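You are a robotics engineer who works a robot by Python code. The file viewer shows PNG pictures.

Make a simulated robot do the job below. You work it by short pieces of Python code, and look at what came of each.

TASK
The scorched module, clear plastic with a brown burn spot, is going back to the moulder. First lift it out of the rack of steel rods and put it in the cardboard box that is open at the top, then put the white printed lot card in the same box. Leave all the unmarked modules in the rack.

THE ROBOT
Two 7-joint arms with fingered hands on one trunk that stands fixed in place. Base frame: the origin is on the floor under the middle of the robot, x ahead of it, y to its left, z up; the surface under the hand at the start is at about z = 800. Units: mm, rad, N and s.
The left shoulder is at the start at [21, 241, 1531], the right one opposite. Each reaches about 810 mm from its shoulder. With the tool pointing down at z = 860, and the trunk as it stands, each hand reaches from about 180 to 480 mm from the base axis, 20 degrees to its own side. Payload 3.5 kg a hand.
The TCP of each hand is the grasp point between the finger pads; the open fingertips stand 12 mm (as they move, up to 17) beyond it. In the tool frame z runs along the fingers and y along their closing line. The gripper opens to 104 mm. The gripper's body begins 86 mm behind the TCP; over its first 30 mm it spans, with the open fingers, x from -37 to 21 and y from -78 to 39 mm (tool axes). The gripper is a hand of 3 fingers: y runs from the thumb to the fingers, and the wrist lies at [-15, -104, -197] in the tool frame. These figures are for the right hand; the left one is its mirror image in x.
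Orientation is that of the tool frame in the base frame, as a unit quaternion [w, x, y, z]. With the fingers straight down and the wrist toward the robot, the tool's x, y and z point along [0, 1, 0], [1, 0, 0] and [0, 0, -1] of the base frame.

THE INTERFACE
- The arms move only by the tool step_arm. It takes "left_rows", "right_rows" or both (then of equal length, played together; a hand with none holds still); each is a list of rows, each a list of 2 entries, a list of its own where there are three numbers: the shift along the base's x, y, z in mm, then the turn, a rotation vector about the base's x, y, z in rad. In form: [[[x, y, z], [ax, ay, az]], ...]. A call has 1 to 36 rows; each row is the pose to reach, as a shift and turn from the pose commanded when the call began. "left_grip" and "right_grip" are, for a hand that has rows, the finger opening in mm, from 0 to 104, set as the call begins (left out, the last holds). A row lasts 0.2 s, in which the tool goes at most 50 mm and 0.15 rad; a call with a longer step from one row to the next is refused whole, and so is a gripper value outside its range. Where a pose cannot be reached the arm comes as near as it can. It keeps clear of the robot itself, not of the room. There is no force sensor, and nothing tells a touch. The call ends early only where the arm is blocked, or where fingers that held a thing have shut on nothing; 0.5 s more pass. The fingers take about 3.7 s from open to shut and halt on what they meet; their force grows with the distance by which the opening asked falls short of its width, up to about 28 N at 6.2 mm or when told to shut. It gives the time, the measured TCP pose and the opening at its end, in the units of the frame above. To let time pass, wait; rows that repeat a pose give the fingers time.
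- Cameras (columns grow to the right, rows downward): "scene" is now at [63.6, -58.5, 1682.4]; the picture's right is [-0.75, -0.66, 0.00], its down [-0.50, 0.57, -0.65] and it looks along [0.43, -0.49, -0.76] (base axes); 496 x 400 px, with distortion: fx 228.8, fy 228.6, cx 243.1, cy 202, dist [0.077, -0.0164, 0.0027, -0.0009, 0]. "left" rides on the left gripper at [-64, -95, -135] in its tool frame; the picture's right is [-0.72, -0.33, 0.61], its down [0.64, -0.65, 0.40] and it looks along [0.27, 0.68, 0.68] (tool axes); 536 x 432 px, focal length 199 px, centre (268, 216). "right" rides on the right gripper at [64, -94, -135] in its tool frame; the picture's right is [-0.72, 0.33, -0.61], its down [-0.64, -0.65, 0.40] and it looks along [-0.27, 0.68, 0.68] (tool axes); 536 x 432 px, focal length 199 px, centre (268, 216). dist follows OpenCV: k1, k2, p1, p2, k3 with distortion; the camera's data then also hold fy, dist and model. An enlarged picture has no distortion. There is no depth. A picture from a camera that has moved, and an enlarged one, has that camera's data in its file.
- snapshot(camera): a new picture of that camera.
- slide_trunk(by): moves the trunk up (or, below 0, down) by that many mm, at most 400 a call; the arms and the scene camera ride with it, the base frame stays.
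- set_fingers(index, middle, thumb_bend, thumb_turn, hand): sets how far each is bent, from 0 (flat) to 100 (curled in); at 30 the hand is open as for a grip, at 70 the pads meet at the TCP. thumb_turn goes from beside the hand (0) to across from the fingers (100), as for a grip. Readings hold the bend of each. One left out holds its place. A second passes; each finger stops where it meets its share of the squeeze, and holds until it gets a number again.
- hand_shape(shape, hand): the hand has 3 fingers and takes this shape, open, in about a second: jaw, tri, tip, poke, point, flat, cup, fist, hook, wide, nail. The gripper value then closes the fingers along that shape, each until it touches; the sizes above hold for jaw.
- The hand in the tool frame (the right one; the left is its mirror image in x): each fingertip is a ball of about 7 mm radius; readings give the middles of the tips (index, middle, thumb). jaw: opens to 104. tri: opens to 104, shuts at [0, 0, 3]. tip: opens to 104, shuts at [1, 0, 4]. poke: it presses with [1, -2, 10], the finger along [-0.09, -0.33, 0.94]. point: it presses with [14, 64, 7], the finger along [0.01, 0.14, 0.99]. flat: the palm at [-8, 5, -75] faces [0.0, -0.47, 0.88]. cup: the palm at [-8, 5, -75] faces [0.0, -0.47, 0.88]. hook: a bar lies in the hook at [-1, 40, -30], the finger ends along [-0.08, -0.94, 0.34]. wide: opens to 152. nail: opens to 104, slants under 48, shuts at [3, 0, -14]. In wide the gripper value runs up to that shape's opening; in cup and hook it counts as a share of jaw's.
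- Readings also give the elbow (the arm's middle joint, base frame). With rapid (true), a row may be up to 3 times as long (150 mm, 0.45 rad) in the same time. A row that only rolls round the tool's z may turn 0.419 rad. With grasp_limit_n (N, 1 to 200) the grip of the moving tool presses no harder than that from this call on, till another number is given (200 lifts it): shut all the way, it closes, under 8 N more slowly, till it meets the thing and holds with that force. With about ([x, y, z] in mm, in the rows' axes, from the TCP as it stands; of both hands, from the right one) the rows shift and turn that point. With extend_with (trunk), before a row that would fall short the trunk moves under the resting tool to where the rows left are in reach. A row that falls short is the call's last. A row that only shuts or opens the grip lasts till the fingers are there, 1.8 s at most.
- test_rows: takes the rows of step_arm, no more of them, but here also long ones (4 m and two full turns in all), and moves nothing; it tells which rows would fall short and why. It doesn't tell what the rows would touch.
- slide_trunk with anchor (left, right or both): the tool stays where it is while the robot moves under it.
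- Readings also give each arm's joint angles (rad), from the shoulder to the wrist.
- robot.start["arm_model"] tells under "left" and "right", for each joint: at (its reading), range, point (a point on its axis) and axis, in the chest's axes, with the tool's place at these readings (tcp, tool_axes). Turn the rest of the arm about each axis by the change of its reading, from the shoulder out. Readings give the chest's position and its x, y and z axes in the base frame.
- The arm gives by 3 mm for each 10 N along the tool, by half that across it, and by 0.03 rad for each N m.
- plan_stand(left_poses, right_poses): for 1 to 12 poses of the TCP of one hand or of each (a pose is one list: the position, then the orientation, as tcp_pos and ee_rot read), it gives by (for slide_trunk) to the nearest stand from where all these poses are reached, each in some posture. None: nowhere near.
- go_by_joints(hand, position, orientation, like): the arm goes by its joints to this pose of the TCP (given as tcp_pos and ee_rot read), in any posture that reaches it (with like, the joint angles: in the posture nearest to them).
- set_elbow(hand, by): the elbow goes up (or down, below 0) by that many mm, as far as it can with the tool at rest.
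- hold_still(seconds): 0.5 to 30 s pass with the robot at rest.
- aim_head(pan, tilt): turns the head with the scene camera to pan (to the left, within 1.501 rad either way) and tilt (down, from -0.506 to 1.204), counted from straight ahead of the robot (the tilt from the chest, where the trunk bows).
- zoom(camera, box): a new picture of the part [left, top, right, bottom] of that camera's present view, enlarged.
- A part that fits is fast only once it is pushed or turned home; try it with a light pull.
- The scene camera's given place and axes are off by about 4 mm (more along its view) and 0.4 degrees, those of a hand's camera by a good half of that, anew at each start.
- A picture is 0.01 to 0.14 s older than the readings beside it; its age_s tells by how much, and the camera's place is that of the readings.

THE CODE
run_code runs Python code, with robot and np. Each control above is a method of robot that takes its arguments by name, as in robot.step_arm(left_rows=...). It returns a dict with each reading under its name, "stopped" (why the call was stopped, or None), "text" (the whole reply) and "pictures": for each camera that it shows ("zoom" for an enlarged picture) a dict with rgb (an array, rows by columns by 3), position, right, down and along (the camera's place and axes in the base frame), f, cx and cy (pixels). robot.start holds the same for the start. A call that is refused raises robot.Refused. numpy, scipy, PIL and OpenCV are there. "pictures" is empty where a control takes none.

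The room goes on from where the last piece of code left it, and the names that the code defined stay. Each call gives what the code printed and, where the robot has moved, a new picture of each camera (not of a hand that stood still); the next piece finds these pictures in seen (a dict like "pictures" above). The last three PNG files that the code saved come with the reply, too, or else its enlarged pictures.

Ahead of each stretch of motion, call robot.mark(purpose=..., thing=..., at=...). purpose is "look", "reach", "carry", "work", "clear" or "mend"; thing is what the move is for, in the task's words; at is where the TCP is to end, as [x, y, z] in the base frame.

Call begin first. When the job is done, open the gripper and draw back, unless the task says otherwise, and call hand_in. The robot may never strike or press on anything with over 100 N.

Request:
begin()

```text
The code runs in /workdir/runs/start0.
t: 0.0
left_tcp_pos: [492.3, -63.5, 1426.8]
left_ee_rot: [0.0, 0.707, 0.707, 0.001]
left_opening: 103.4
left_shape: jaw
left_bend: [30.0, 30.0, 30.0, 97.0]
left_fingertips: [[-5.6, 57.9, 3.1], [11.6, 59.4, 3.3], [-0.2, -60.1, 1.6]]
left_joint angles: [1.452, -0.063, -1.093, 1.428, 0.696, -1.843, 1.168]
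left_elbow: [320.3, 193.0, 1507.3]
right_tcp_pos: [305.9, -442.8, 1371.8]
right_ee_rot: [0.0, 0.707, 0.707, 0.001]
right_opening: 103.6
right_shape: jaw
right_bend: [30.0, 30.0, 30.0, 97.0]
right_fingertips: [[5.8, 58.0, 3.4], [-11.2, 59.1, 3.9], [0.0, -58.8, 2.1]]
right_joint angles: [0.124, 2.56, -0.759, 2.32, 0.038, 0.059, 2.183]
right_elbow: [16.0, -425.2, 1773.1]
trunk travel left (down, up): [-625.0, 129.0]
chest position: [1.3, -0.4, 1530.9]
chest axes: [[1.0, 0.0004, -0.0036], [-0.0004, 1.0, 0.0], [0.0036, 0.0, 1.0]]
head pan, tilt: [-0.846, 0.866]
at 0 s; pictures: scene, right, left
```

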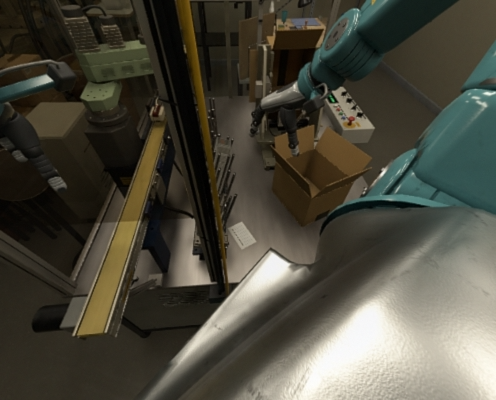

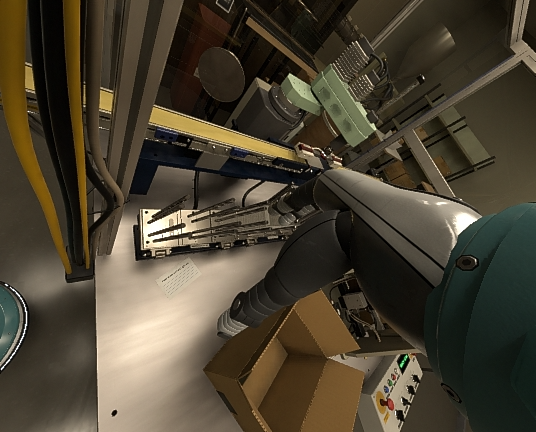

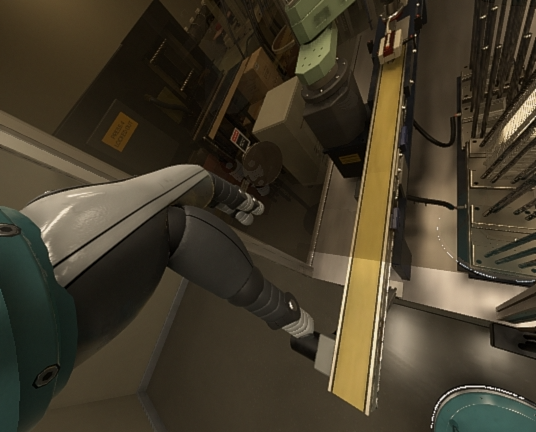

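```python
import cv2, json
from PIL import Image
s=robot.start
print(s.keys())
for k,v in s['pictures'].items():
    print(k,{a:b for a,b in v.items() if a!='rgb'})
print(s['arm_model'])
z=robot.zoom(camera='scene',box=[180,110,290,270])
print(z['text'])
z2=robot.zoom(camera='right',box=[120,150,320,310])
z3=robot.zoom(camera='left',box=[400,0,536,290])
```

```text
dict_keys(['stopped', 'text', 't', 'left_tcp_pos', 'left_ee_rot', 'left_opening', 'left_shape', 'left_bend', 'left_fingertips', 'left_joint angles', 'left_elbow', 'right_tcp_pos', 'right_ee_rot', 'right_opening', 'right_shape', 'right_bend', 'right_fingertips', 'right_joint angles', 'right_elbow', 'trunk travel left (down, up)', 'chest position', 'chest axes', 'head pan, tilt', 'pictures', 'arm_model'])
scene {'position': array([  63.6,  -58.5, 1682.4]), 'right': array([-0.7484, -0.6633,  0.    ]), 'down': array([-0.5049,  0.5697, -0.6485]), 'along': array([ 0.4301, -0.4853, -0.7612]), 'f': 228.8, 'cx': 243.1, 'cy': 202.0, 'fy': 228.6, 'dist': array([ 0.077 , -0.0164,  0.0027, -0.0009,  0.    ]), 'model': 'radial', 'age_s': 0.13}
right {'position': array([ 210.4, -381.5, 1507. ]), 'right': array([ 0.3247, -0.7198,  0.6135]), 'down': array([-0.6509, -0.6406, -0.4072]), 'along': array([ 0.6862, -0.2672, -0.6766]), 'f': 198.9, 'cx': 268.0, 'cy': 216.0, 'age_s': 0.108}
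left {'position': array([ 397.5, -128.6, 1563.3]), 'right': array([-0.324 , -0.7211, -0.6124]), 'down': array([-0.6542,  0.6384, -0.4056]), 'along': array([ 0.6834,  0.2693, -0.6785]), 'f': 198.9, 'cx': 268.0, 'cy': 216.0, 'age_s': 0.11}
{'left': {'at': [1.45246, -0.0637, -1.09205, 1.42785, 0.69691, -1.84324, 1.16815], 'range': [[-1.15192, 2.96706], [-0.40143, 2.56563], [-2.56563, 2.56563], [0.03491, 2.51327], [-2.86234, 2.86234], [-2.00713, 2.00713], [-3.00197, 3.00197]], 'point': [[20.0, 173.5, 0.0], [20.0, 240.5, 0.0], [109.7, 234.8, -10.7], [318.8, 195.9, -22.2], [359.4, 118.8, 12.0], [385.8, -48.9, 95.8], [419.1, -48.9, 51.9]], 'axis': [[0.0, -1.0, 0.0], [0.118, 0.0, 0.993], [-0.991, 0.0636, 0.1178], [-0.1339, -0.4597, -0.878], [-0.1395, 0.8858, -0.4425], [-0.7324, -0.393, -0.556], [-0.6043, -0.0009, 0.7967]], 'slides': [False, False, False, False, False, False, False], 'tcp': [490.9, -63.9, -101.2], 'tool_axes': [[-0.0015, 1.0, 0.0], [1.0, 0.0015, 0.0031], [0.0031, 0.0, -1.0]]}, 'right': {'at': [0.12339, 2.56005, -0.75869, 2.31902, 0.03892, 0.06004, 2.18428], 'range': [[-1.15192, 2.96706], [-0.40143, 2.56563], [-2.56563, 2.56563], [0.03491, 2.51327], [-2.86234, 2.86234], [-2.00713, 2.00713], [-3.00197, 3.00197]], 'point': [[20.0, -173.5, 0.0], [20.0, -240.5, 0.0], [10.7, -290.2, 75.0], [11.0, -422.7, 241.9], [80.1, -449.8, 184.8], [199.7, -458.8, 38.4], [233.0, -458.7, -5.4]], 'axis': [[0.0, -1.0, 0.0], [-0.9924, 0.0, -0.1231], [-0.1028, -0.5494, 0.8292], [0.6337, 0.6064, 0.4803], [0.6319, -0.0476, -0.7736], [0.6506, 0.5751, 0.496], [0.6054, 0.0015, -0.7959]], 'slides': [False, False, False, False, False, False, False], 'tcp': [305.1, -443.3, -158.4], 'tool_axes': [[-0.0003, 1.0, 0.0017], [1.0, 0.0003, 0.0046], [0.0046, 0.0017, -1.0]]}}
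2.48 times; it has an f, cx and cy of its own
at 0 s; pictures: 002_zoom.png, 003_zoom.png, 004_zoom.png
```

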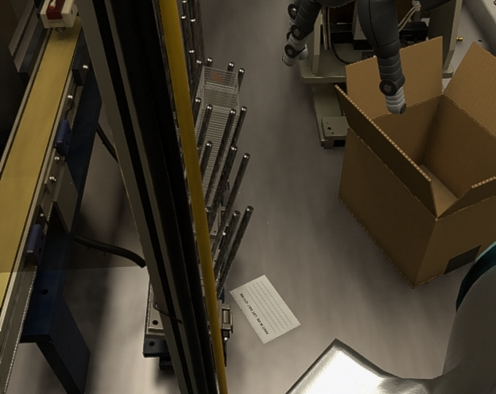

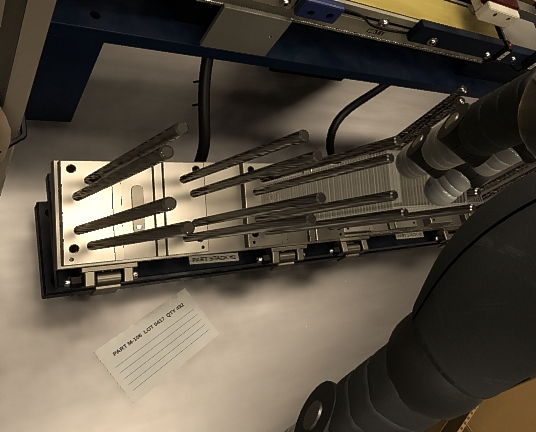

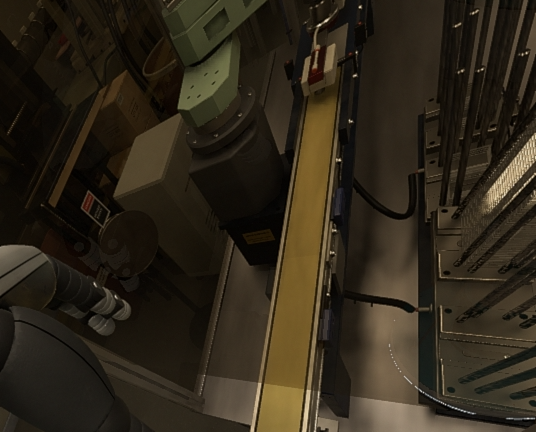

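```python
z=robot.zoom(camera='scene',box=[195,125,255,205])
z2=robot.zoom(camera='right',box=[200,170,310,260])
z3=robot.zoom(camera='left',box=[456,40,536,170])
```

```text
at 0 s; pictures: 005_zoom.png, 006_zoom.png, 007_zoom.png
```

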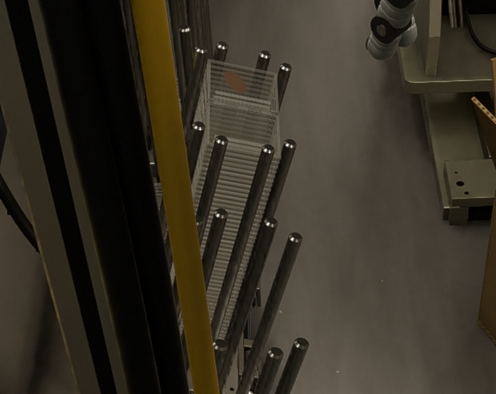

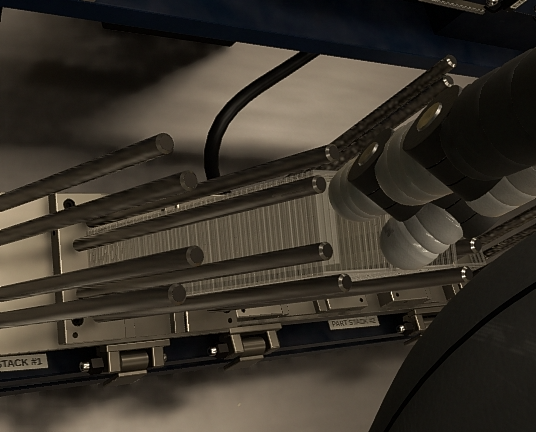

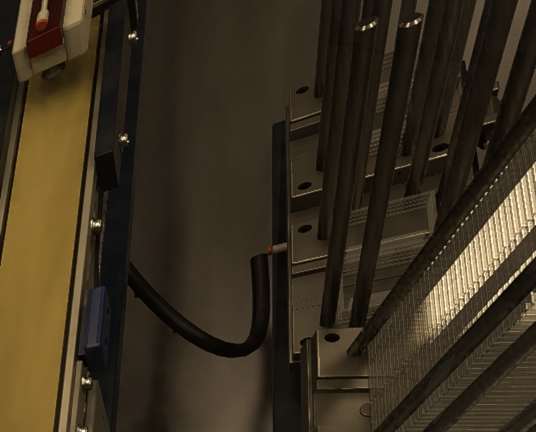

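```python
def save(p,name,scale=2,gain=1.5):
    im=np.clip(p['rgb'].astype(float)*gain,0,255).astype(np.uint8)
    im=cv2.resize(im,None,fx=scale,fy=scale,interpolation=cv2.INTER_CUBIC)
    Image.fromarray(im).save(name)
def zoomavg(cam,box,n=4):
    ps=[robot.zoom(camera=cam,box=box)['pictures']['zoom'] for i in range(n)]
    p=dict(ps[0]); p['rgb']=np.mean([q['rgb'].astype(float) for q in ps],0)
    return p
S1=zoomavg('scene',[200,132,250,182])
R1=zoomavg('right',[235,180,315,245])
L1=zoomavg('left',[456,0,536,120])
for p in (S1,R1,L1): print({a:b for a,b in p.items() if a!='rgb'})
save(S1,'a.png');save(R1,'b.png');save(L1,'c.png')
```

```text
{'position': array([  63.6,  -58.5, 1682.4]), 'right': array([-0.7484, -0.6633,  0.    ]), 'down': array([-0.5049,  0.5697, -0.6485]), 'along': array([ 0.4301, -0.4853, -0.7612]), 'f': 1813.5, 'cx': 390.7, 'cy': 552.9, 'age_s': 0.13}
{'position': array([ 210.4, -381.5, 1507. ]), 'right': array([ 0.3247, -0.7198,  0.6135]), 'down': array([-0.6509, -0.6406, -0.4072]), 'along': array([ 0.6862, -0.2672, -0.6766]), 'f': 1322.0, 'cx': 221.5, 'cy': 239.3, 'age_s': 0.108}
{'position': array([ 397.5, -128.6, 1563.3]), 'right': array([-0.324 , -0.7211, -0.6124]), 'down': array([-0.6542,  0.6384, -0.4056]), 'along': array([ 0.6834,  0.2693, -0.6785]), 'f': 716.1, 'cx': -428.8, 'cy': 777.6, 'age_s': 0.11}
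at 0 s; pictures: a.png, b.png, c.png
```

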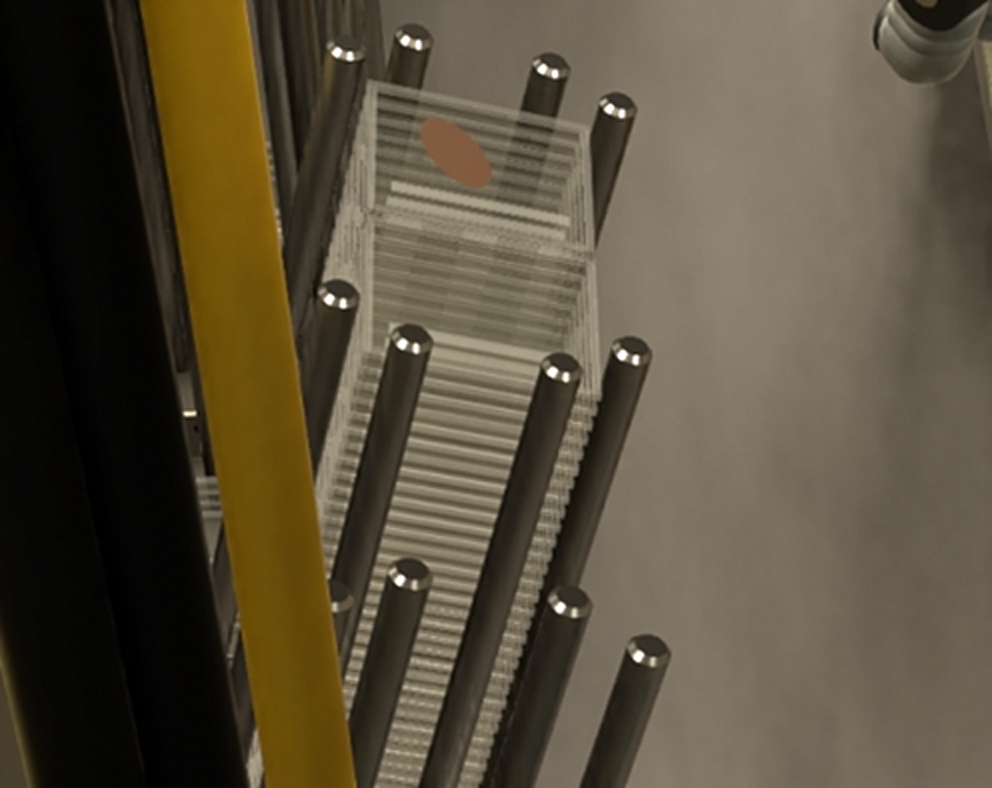

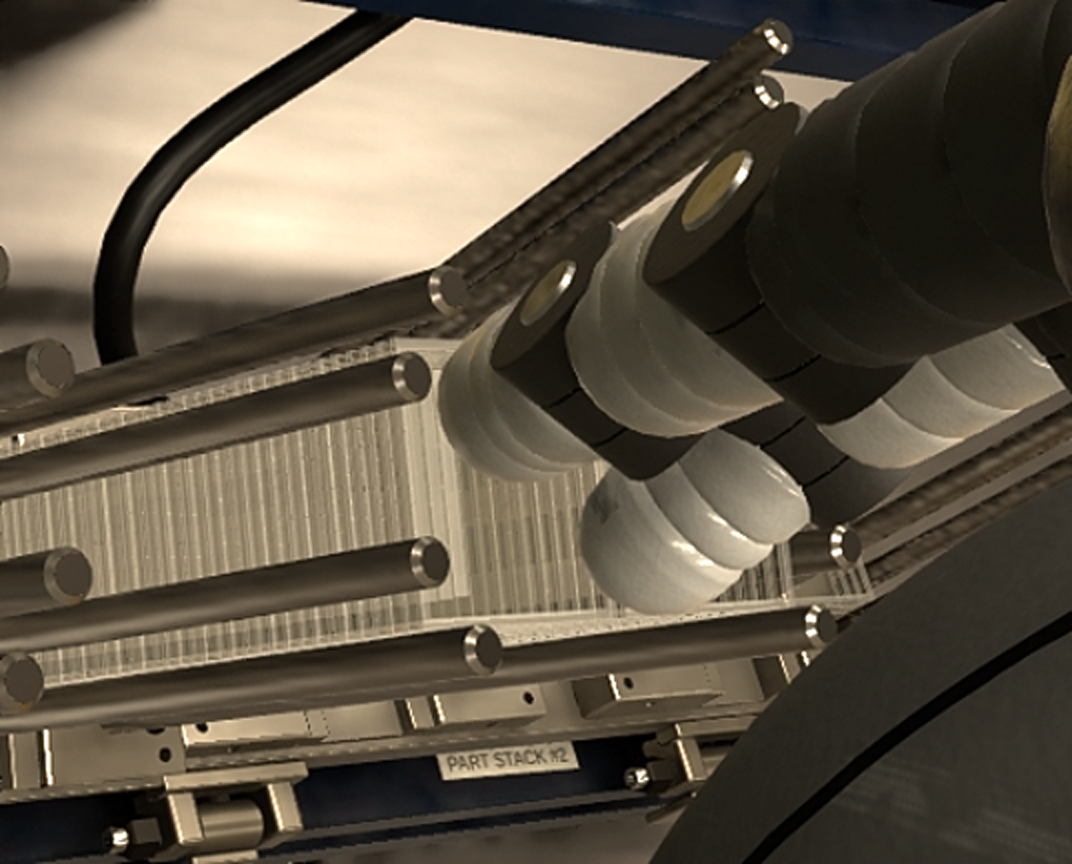

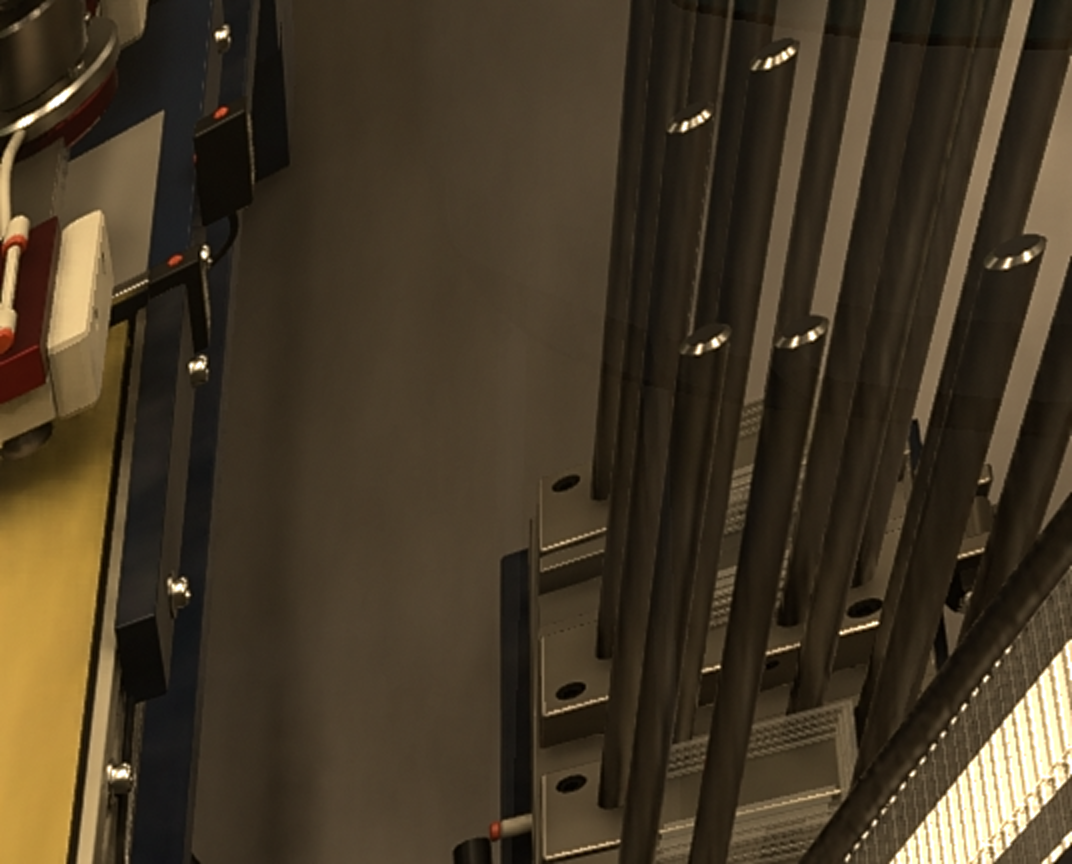

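```python
def ray(p,u,v,sc=1):
    u=(u+0.5)/sc-0.5; v=(v+0.5)/sc-0.5
    if 'dist' in p:
        K=np.array([[p['f'],0,p['cx']],[0,p['fy'],p['cy']],[0,0,1]])
        x,y=cv2.undistortPoints(np.array([[[u,v]]],float),K,np.array(p['dist']))[0,0]
    else:
        x=(u-p['cx'])/p['f']; y=(v-p['cy'])/p['f']
    d=x*p['right']+y*p['down']+p['along']
    return np.array(p['position'],float),d/np.linalg.norm(d)
def tri(*rs):
    A=np.zeros((3,3));b=np.zeros(3)
    for o,d in rs:
        M=np.eye(3)-np.outer(d,d);A+=M;b+=M@o
    x=np.linalg.solve(A,b)
    return x,[round(float(np.linalg.norm(np.cross(x-o,d))),2) for o,d in rs]
def onz(r,z):
    o,d=r; return o+d*(z-o[2])/d[2]
def proj(p,X,sc=1):
    X=np.atleast_2d(X)-p['position']
    c=np.stack([X@p['right'],X@p['down'],X@p['along']],1)
    if 'dist' in p:
        K=np.array([[p['f'],0,p['cx']],[0,p['fy'],p['cy']],[0,0,1]])
        uv=cv2.projectPoints(c,np.zeros(3),np.zeros(3),K,np.array(p['dist']))[0][:,0]
    else: uv=c[:,:2]/c[:,2:]*p['f']+[p['cx'],p['cy']]
    return (uv+0.5)*sc-0.5
np.set_printoptions(precision=1,suppress=True)
Sp=dict(F1=(345,46),F2=(412,35),F3=(550,64),F4=(617,103),N1=(338,291),N2=(411,336),N3=(560,365),N4=(630,349),M2=(409,571),M3=(569,598),M4=(647,647))
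Rp=dict(N1=(452,291),N2=(413,376),N3=(431,562),N4=(485,648),F3=(848,547),F4=(822,626),M2=(52,367),M3=(70,576),M4=(20,680))
for k in Rp:
    print(k,tri(ray(S1,*Sp[k],2),ray(R1,*Rp[k],2)))
S2=zoomavg('scene',[260,115,385,235])
R2=zoomavg('right',[190,280,380,432])
S3=zoomavg('scene',[215,210,270,260])
R3=zoomavg('right',[145,250,215,305])
save(S2,'a.png');save(R2,'b.png')
```

```text
N1 (array([ 586. , -496.2, 1176.3]), [0.06, 0.06])
N2 (array([ 565.4, -498.8, 1172.4]), [0.24, 0.24])
N3 (array([ 543.2, -523.6, 1160.9]), [0.54, 0.54])
N4 (array([ 540.4, -543.7, 1155.5]), [0.34, 0.34])
F3 (array([ 633.7, -613.3, 1157.2]), [0.55, 0.55])
F4 (array([ 613.5, -616.4, 1152.9]), [0.24, 0.24])
M2 (array([ 506.7, -440.8, 1174.3]), [0.74, 0.74])
M3 (array([ 483.5, -464.9, 1164. ]), [1.09, 1.09])
M4 (array([ 463.7, -468. , 1159.9]), [1.15, 1.15])
at 0 s; pictures: a.png, b.png
```

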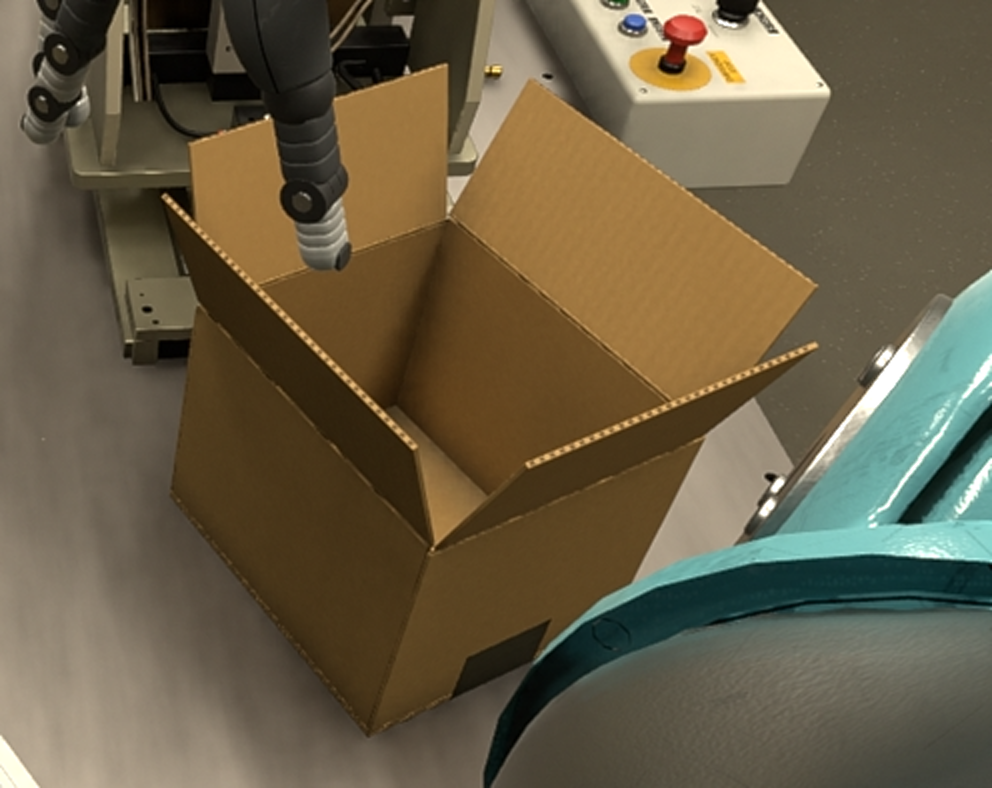

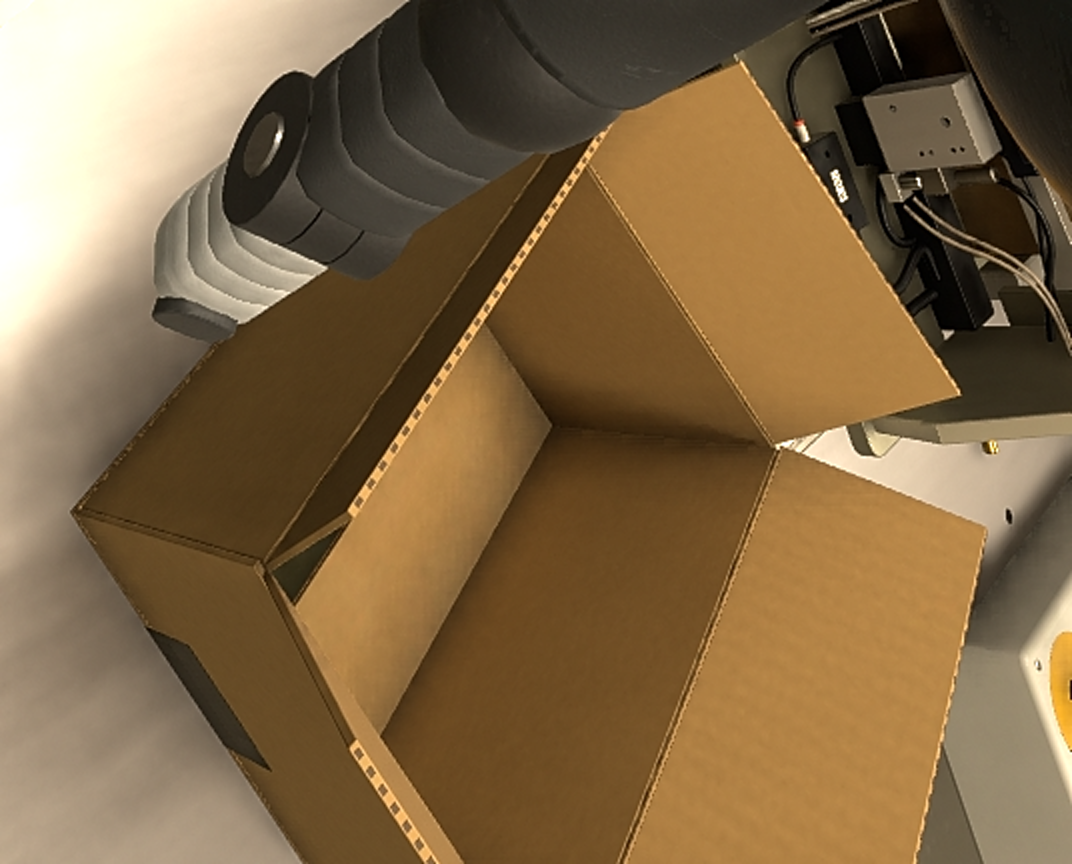

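```python
save(S3,'a.png');save(R3,'b.png');save(robot.start['pictures']['scene'],'c.png',2)
```

```text
at 0 s; pictures: a.png, b.png, c.png
```

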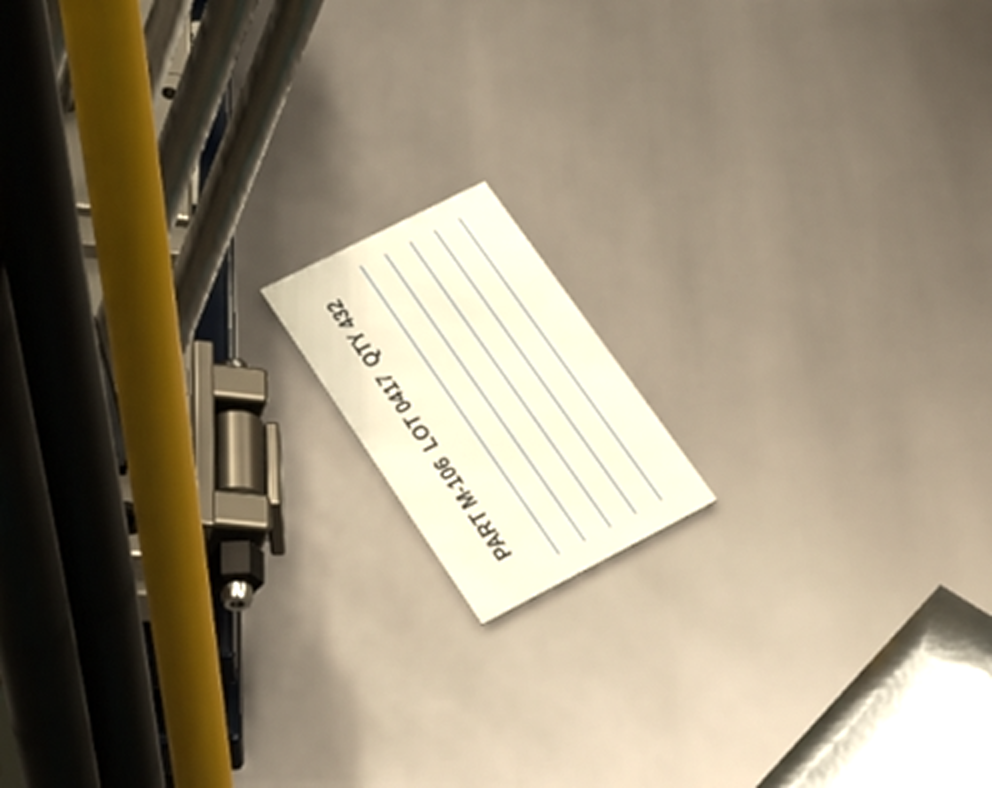

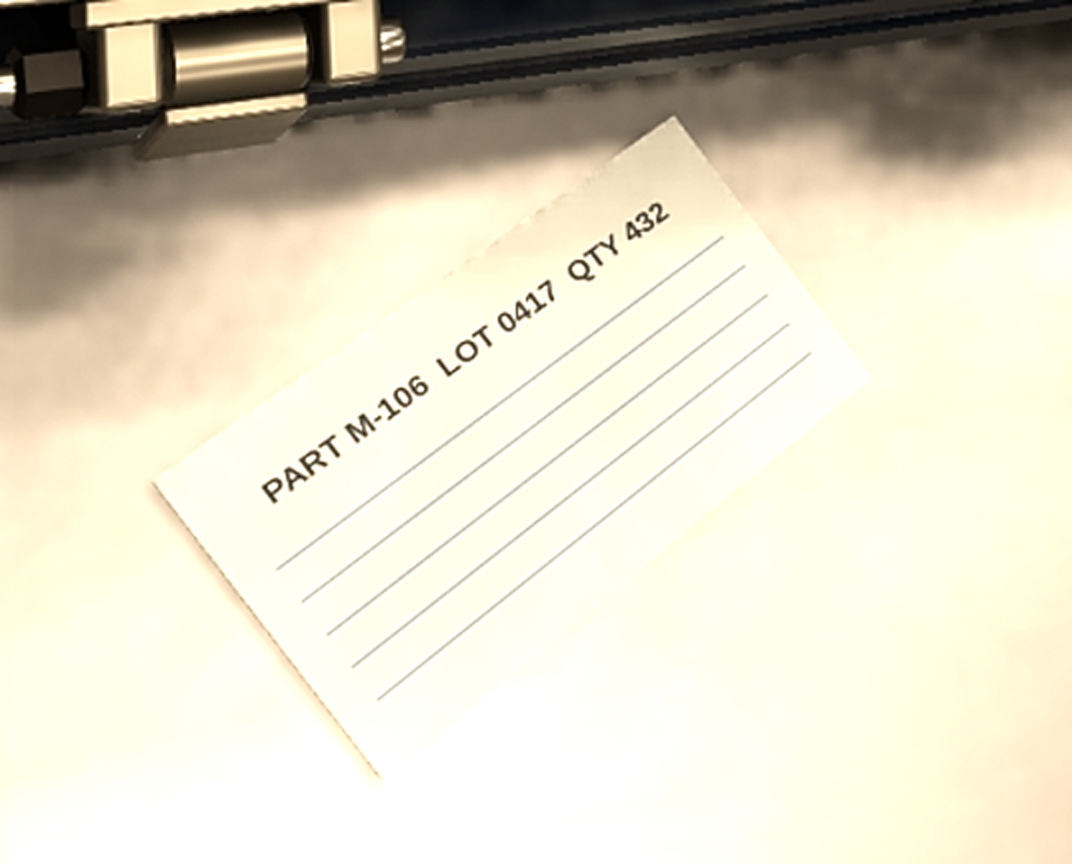

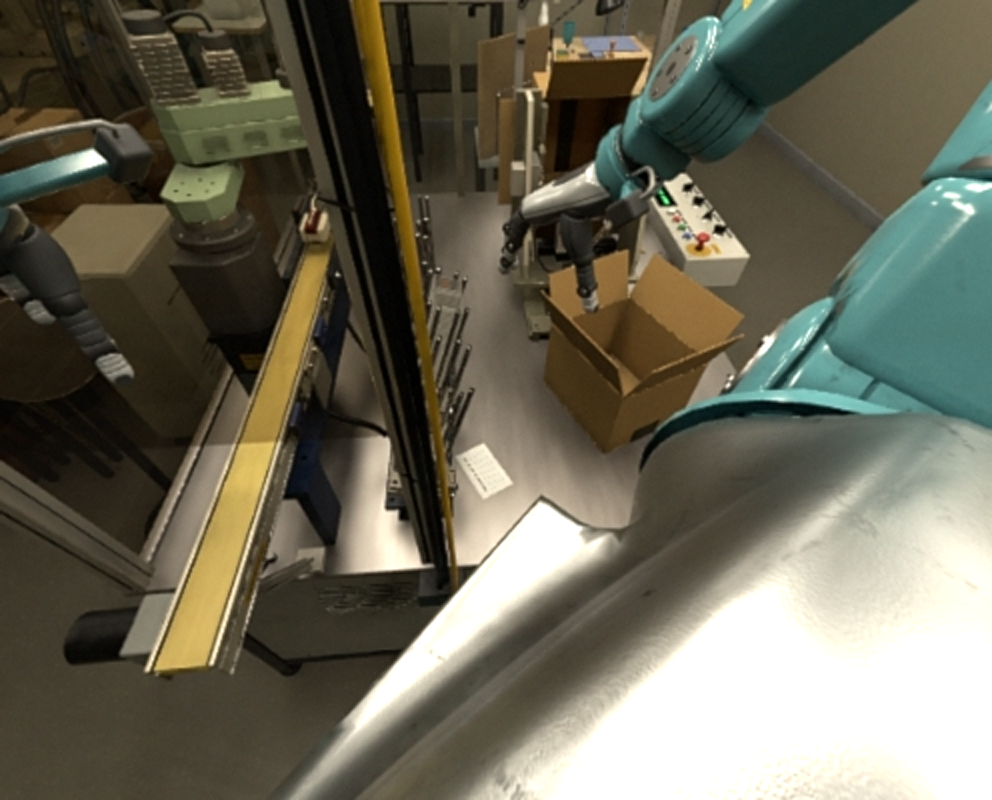

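```python
Sc=[(261,290),(486,181),(717,500),(483,624),(361,266),(460,219),(662,499),(559,553)]
Rc=[(675,115),(871,377),(382,778),(154,481),(723,237),(811,353),(378,700),(277,570)]
C=[]
for a,b in zip(Sc,Rc):
    x,e=tri(ray(S3,*a,2),ray(R3,*b,2));C.append(x);print(x,e)
C=np.array(C)
print([np.linalg.norm(C[i]-C[(i+1)%4]) for i in range(4)])
Sb=dict(bot=(369,736),rimA=(433,549),rimC=(450,217),fl1=(447,65),fl2=(532,80),fl3=(191,143),fl4=(415,447),fl5=(527,465),botC=(397,405))
Rb=dict(bot=(75,512),rimA=(262,566),rimC=(778,447),fl1=(960,394),fl2=(987,531),fl3=(741,60),fl4=(352,514),fl5=(354,745),botC=(552,426))
for k in Sb: print(k,tri(ray(S2,*Sb[k],2),ray(R2,*Rb[k],2)))
save(R3,'b.png',2,1.0)
```

```text
[ 517.7 -462.7  782.4] [1.12, 1.12]
[ 493.7 -536.5  782.8] [1.36, 1.36]
[ 369.  -495.4  787.2] [1.64, 1.64]
[ 392.7 -422.5  786.4] [1.6, 1.6]
[ 500.8 -488.6  782.7] [1.43, 1.43]
[ 490.9 -521.6  781.3] [1.38, 1.38]
[ 380.7 -485.4  787. ] [1.78, 1.78]
[ 391.  -452.9  787.2] [1.84, 1.84]
[np.float64(77.57101753207974), np.float64(131.37568735040702), np.float64(76.62353499456299), np.float64(131.40473862382603)]
bot (array([ 260.2, -700.3,  783.4]), [2.75, 2.75])
rimA (array([ 259.3, -695.3,  991.5]), [2.37, 2.37])
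rimC (array([  427. , -1010.4,   980.9]), [3.47, 3.47])
fl1 (array([ 453.9, -994.9, 1106.8]), [3.88, 3.88])
fl2 (array([ 390.3, -986.3, 1126.2]), [3.82, 3.82])
fl3 (array([ 562.3, -841.1, 1069.7]), [0.12, 0.12])
fl4 (array([ 275. , -658.6, 1095.8]), [3.04, 3.04])
fl5 (array([ 221.2, -682.2, 1101. ]), [3.14, 3.14])
botC (array([  426.4, -1009.2,   785.2]), [2.97, 2.97])
at 0 s; pictures: b.png
```

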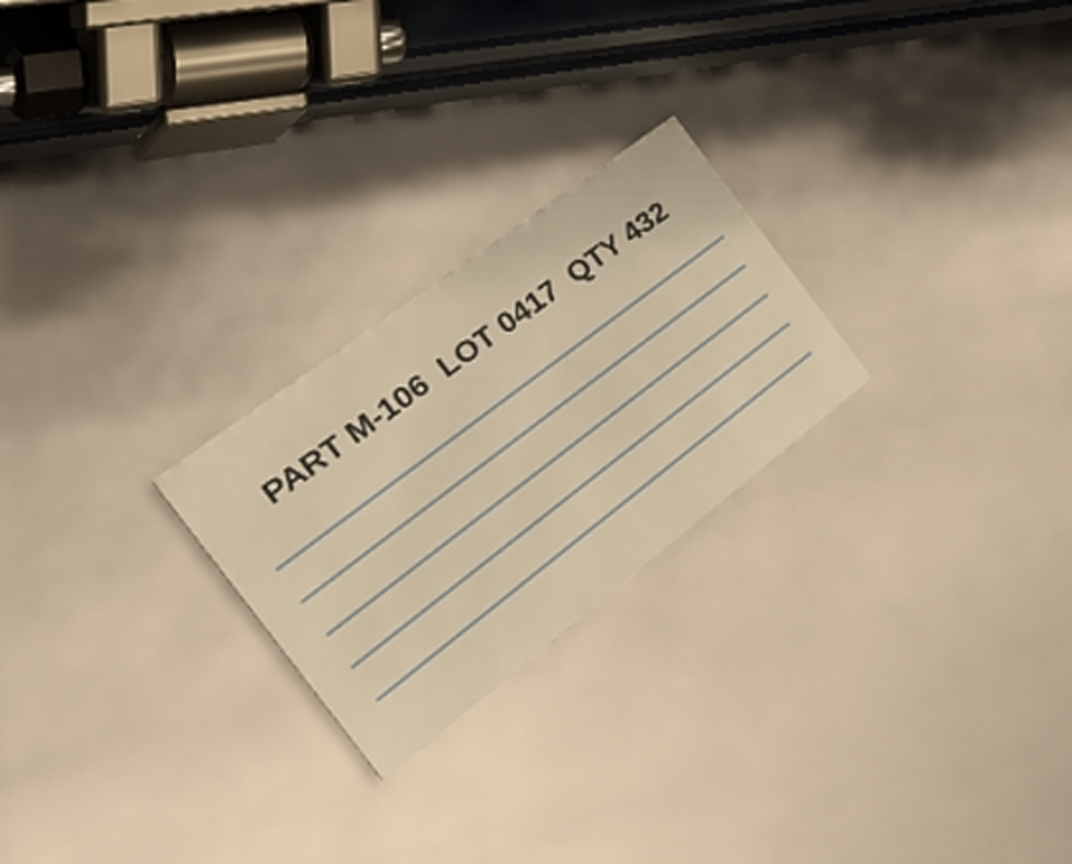

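```python
R4=zoomavg('right',[0,0,300,300])
R5=zoomavg('right',[250,0,536,230])
S4=zoomavg('scene',[100,0,330,185])
save(R4,'a.png',2,1.6);save(R5,'b.png',2,2.0);save(S4,'c.png',2,2.2)
```

```text
at 0 s; pictures: a.png, b.png, c.png
```

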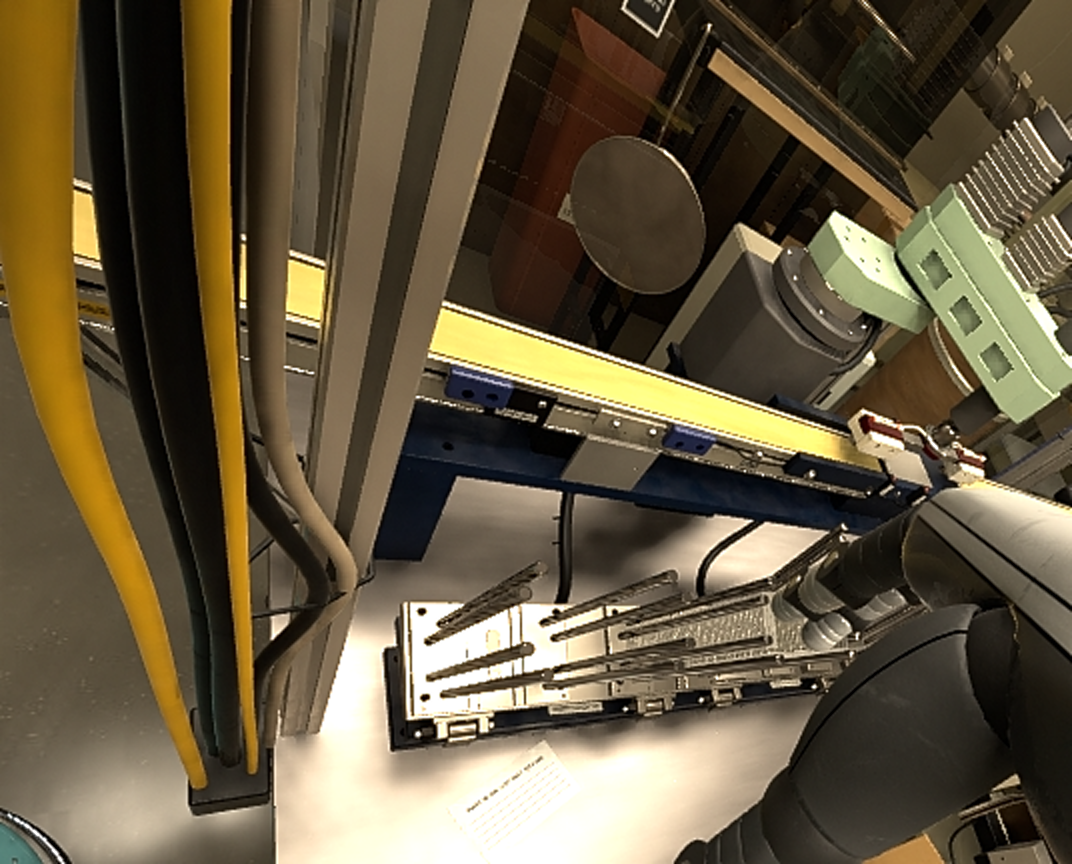

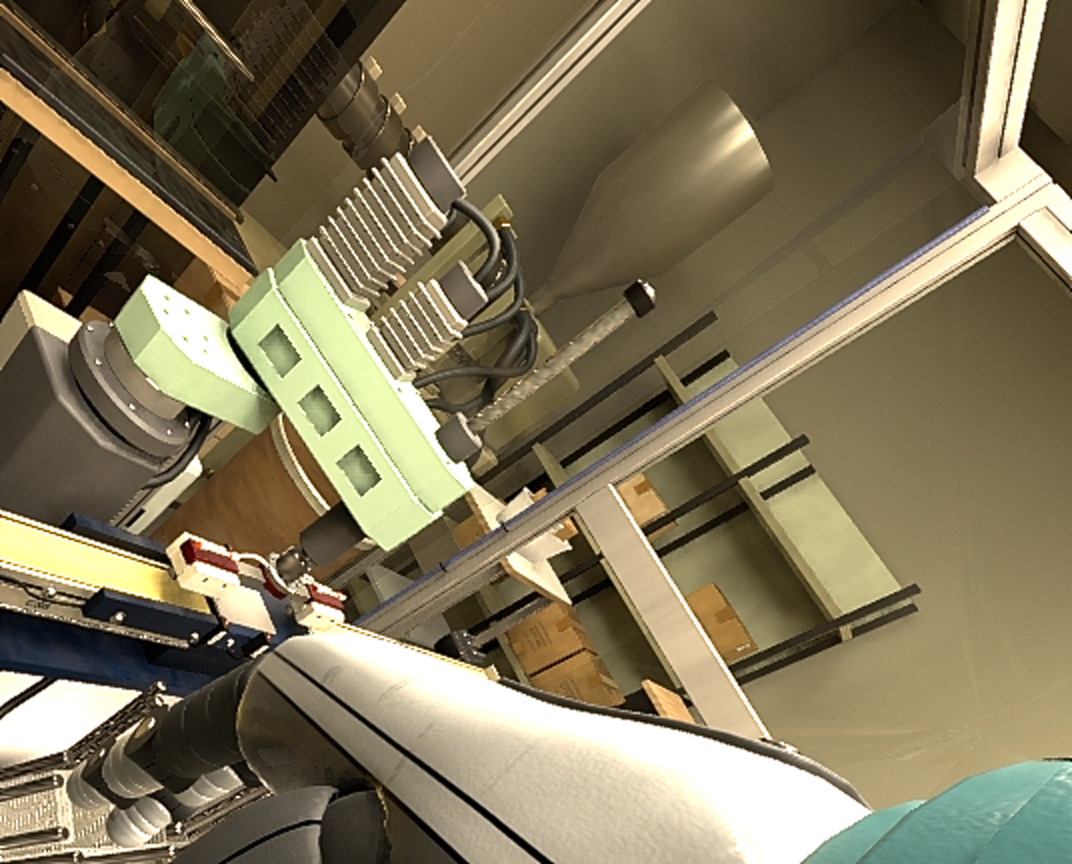

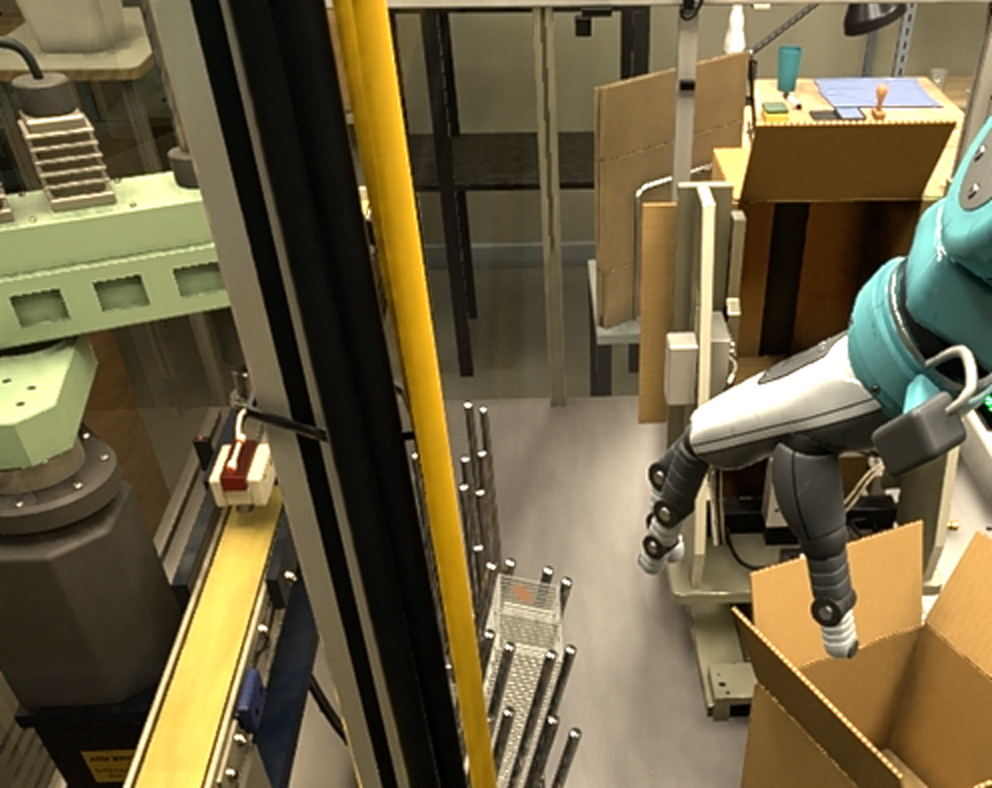

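```python
L2=zoomavg('left',[330,150,536,380])
L3=zoomavg('left',[330,0,536,180])
S5=zoomavg('scene',[120,190,280,320])
save(L2,'a.png',2,1.6);save(L3,'b.png',2,2.0);save(S5,'c.png',2,1.6)
```

```text
at 0 s; pictures: a.png, b.png, c.png
```

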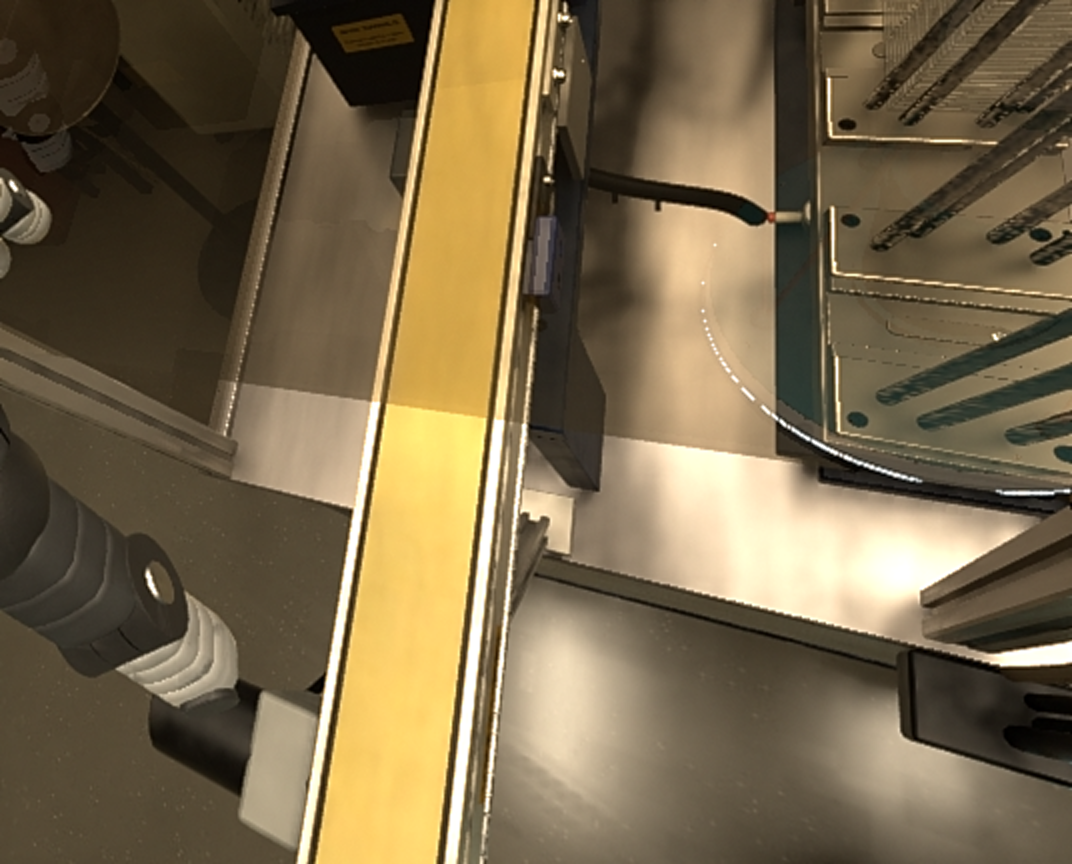

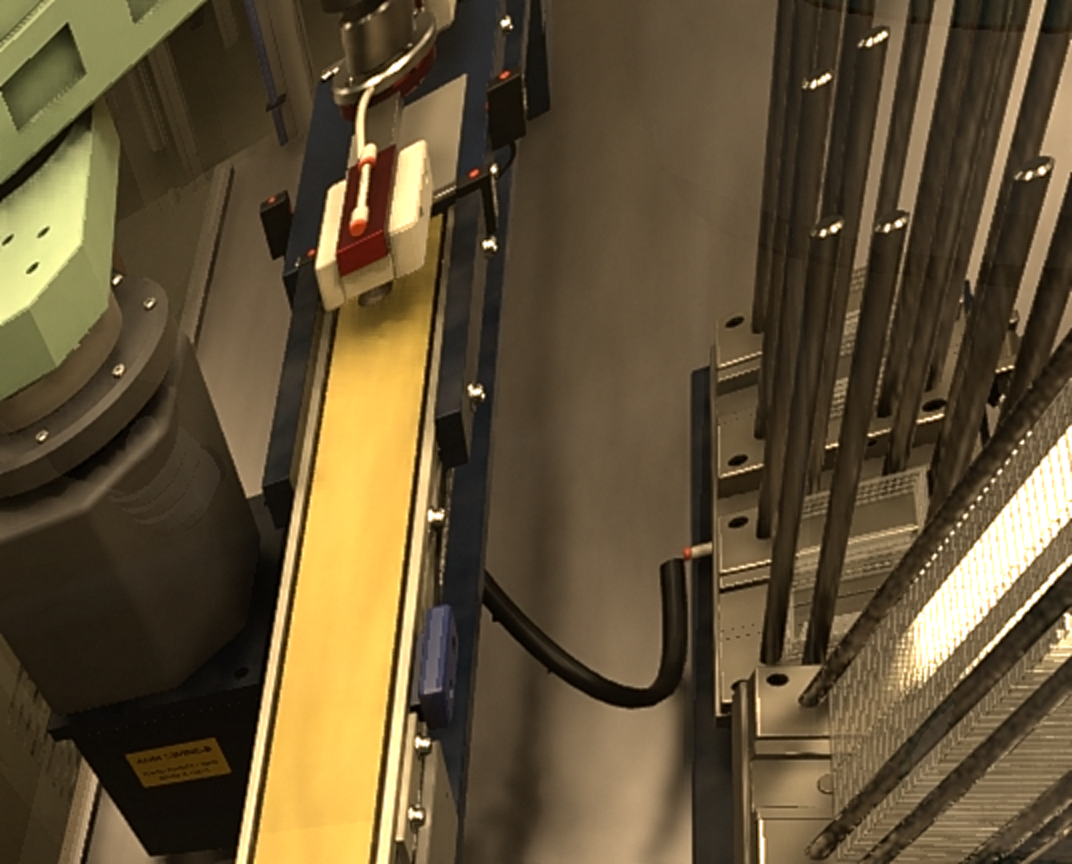

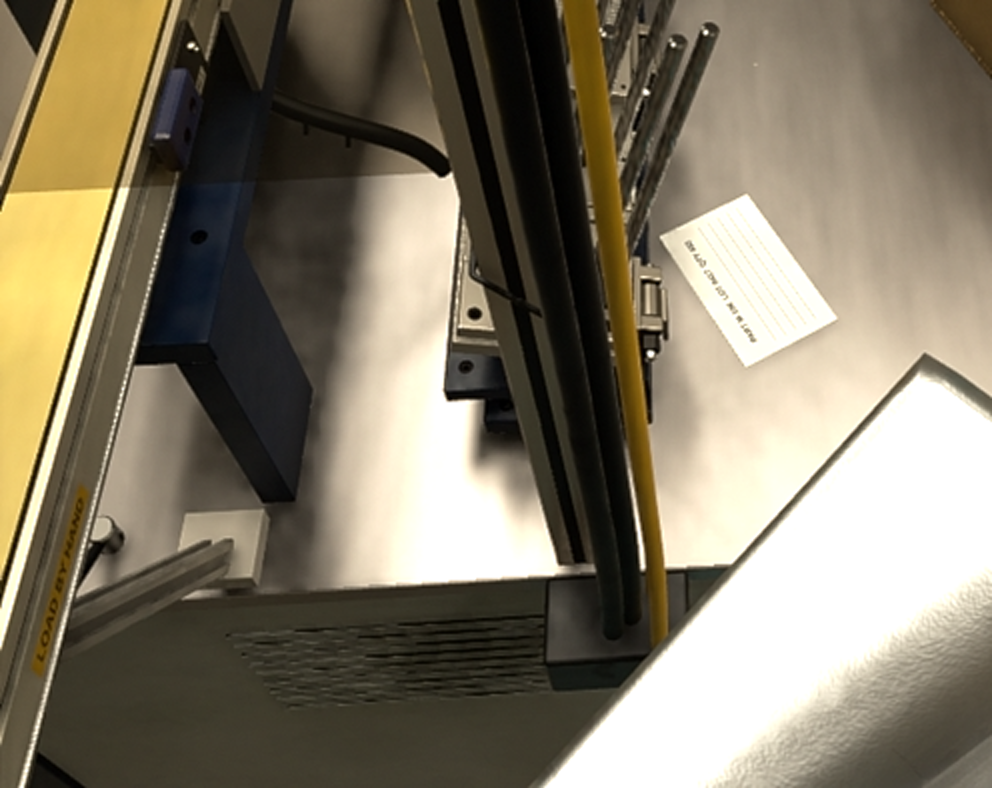

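```python
from scipy.spatial.transform import Rotation as Rot, Slerp
U=np.array([1,-1,0])/2**.5; V=np.array([1,1,0])/2**.5; Z=np.array([0,0,1.])
B=np.stack([U,V,Z],1)
def uv(x): return B.T@np.array(x,float)
def xy(x): return B@np.array(x,float)
zt=795
for n,p,px in [('post R',R4,(318,733)),('post R2',R4,(282,735)),('post S',S5,(558,563)),('post L',L2,(921,595)),('post L2',L2,(925,637)),('edge S',S5,(300,590)),('edge S2',S5,(720,565)),('edge R',R4,(276,850)),('rackbase',R4,(392,750)),('cablebox',R4,(195,812)),('cablebox',R4,(270,803))]:
    print(n,uv(onz(ray(p,*px,2),zt)))
P0=robot.start['pictures']
print('edge',uv(onz(ray(P0['right'],97,425),zt)), 'hole',uv(onz(ray(P0['right'],114,412),zt)))
print('far post',uv(onz(ray(S4,558,403,2),zt)))
print('right edge',uv(onz(ray(S2,780,445,2),zt)))
for k in Rp: print(k,uv(tri(ray(S1,*Sp[k],2),ray(R1,*Rp[k],2))[0]))
for c in C[:4]: print('card',uv(c))
for k in Sb: print(k,uv(tri(ray(S2,*Sb[k],2),ray(R2,*Rb[k],2))[0]))
o,d=ray(R5,1020,230,2); print(uv(o),uv(d)*1000)
print('tcp',uv(s['right_tcp_pos']),'elbow',uv(s['right_elbow']),'ltcp',uv(s['left_tcp_pos']))
R6=zoomavg('right',[400,0,536,220]);save(R6,'a.png',2,1.5)
```

```text
post R [468.4  74.9 795. ]
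post R2 [441.1  76.8 795. ]
post S [441.1 107.9 795. ]
post L [465.3 103.2 795. ]
post L2 [439.7 102.4 795. ]
edge S [433.6 269.2 795. ]
edge S2 [433.6   5.1 795. ]
edge R [434.8 -29.7 795. ]
rackbase [529.   47.8 795. ]
cablebox [382.4  16.3 795. ]
cablebox [431.4  13.4 795. ]
edge [ 432.3 -305.6  795. ] hole [ 462.2 -298.6  795. ]
far post [1973.9   -5.8  795. ]
right edge [ 938.4 -710.4  795. ]
N1 [ 765.2   63.5 1176.3]
N2 [ 752.5   47.1 1172.4]
N3 [ 754.3   13.9 1160.9]
N4 [ 766.6   -2.3 1155.5]
F3 [ 881.8   14.4 1157.2]
F4 [ 869.6   -2.1 1152.9]
M2 [ 670.    46.6 1174.3]
M3 [ 670.6   13.1 1164. ]
M4 [ 658.8   -3.  1159.9]
card [693.3  38.9 782.4]
card [728.4 -30.3 782.8]
card [611.2 -89.4 787.2]
card [576.4 -21.1 786.4]
bot [ 679.2 -311.2  783.4]
rimA [ 675.  -308.3  991.5]
rimC [1016.4 -412.5  980.9]
fl1 [1024.5 -382.5 1106.8]
fl2 [ 973.3 -421.4 1126.2]
fl3 [ 992.3 -197.1 1069.7]
fl4 [ 660.1 -271.3 1095.8]
fl5 [ 638.8 -326.  1101. ]
botC [1015.1 -412.1  785.2]
[ 418.5 -121.  1507. ] [902.2 361.4 235.5]
tcp [ 529.4  -96.8 1371.8] elbow [ 312.  -289.3 1773.1] ltcp [ 393.   303.2 1426.8]
at 0 s; pictures: a.png
```

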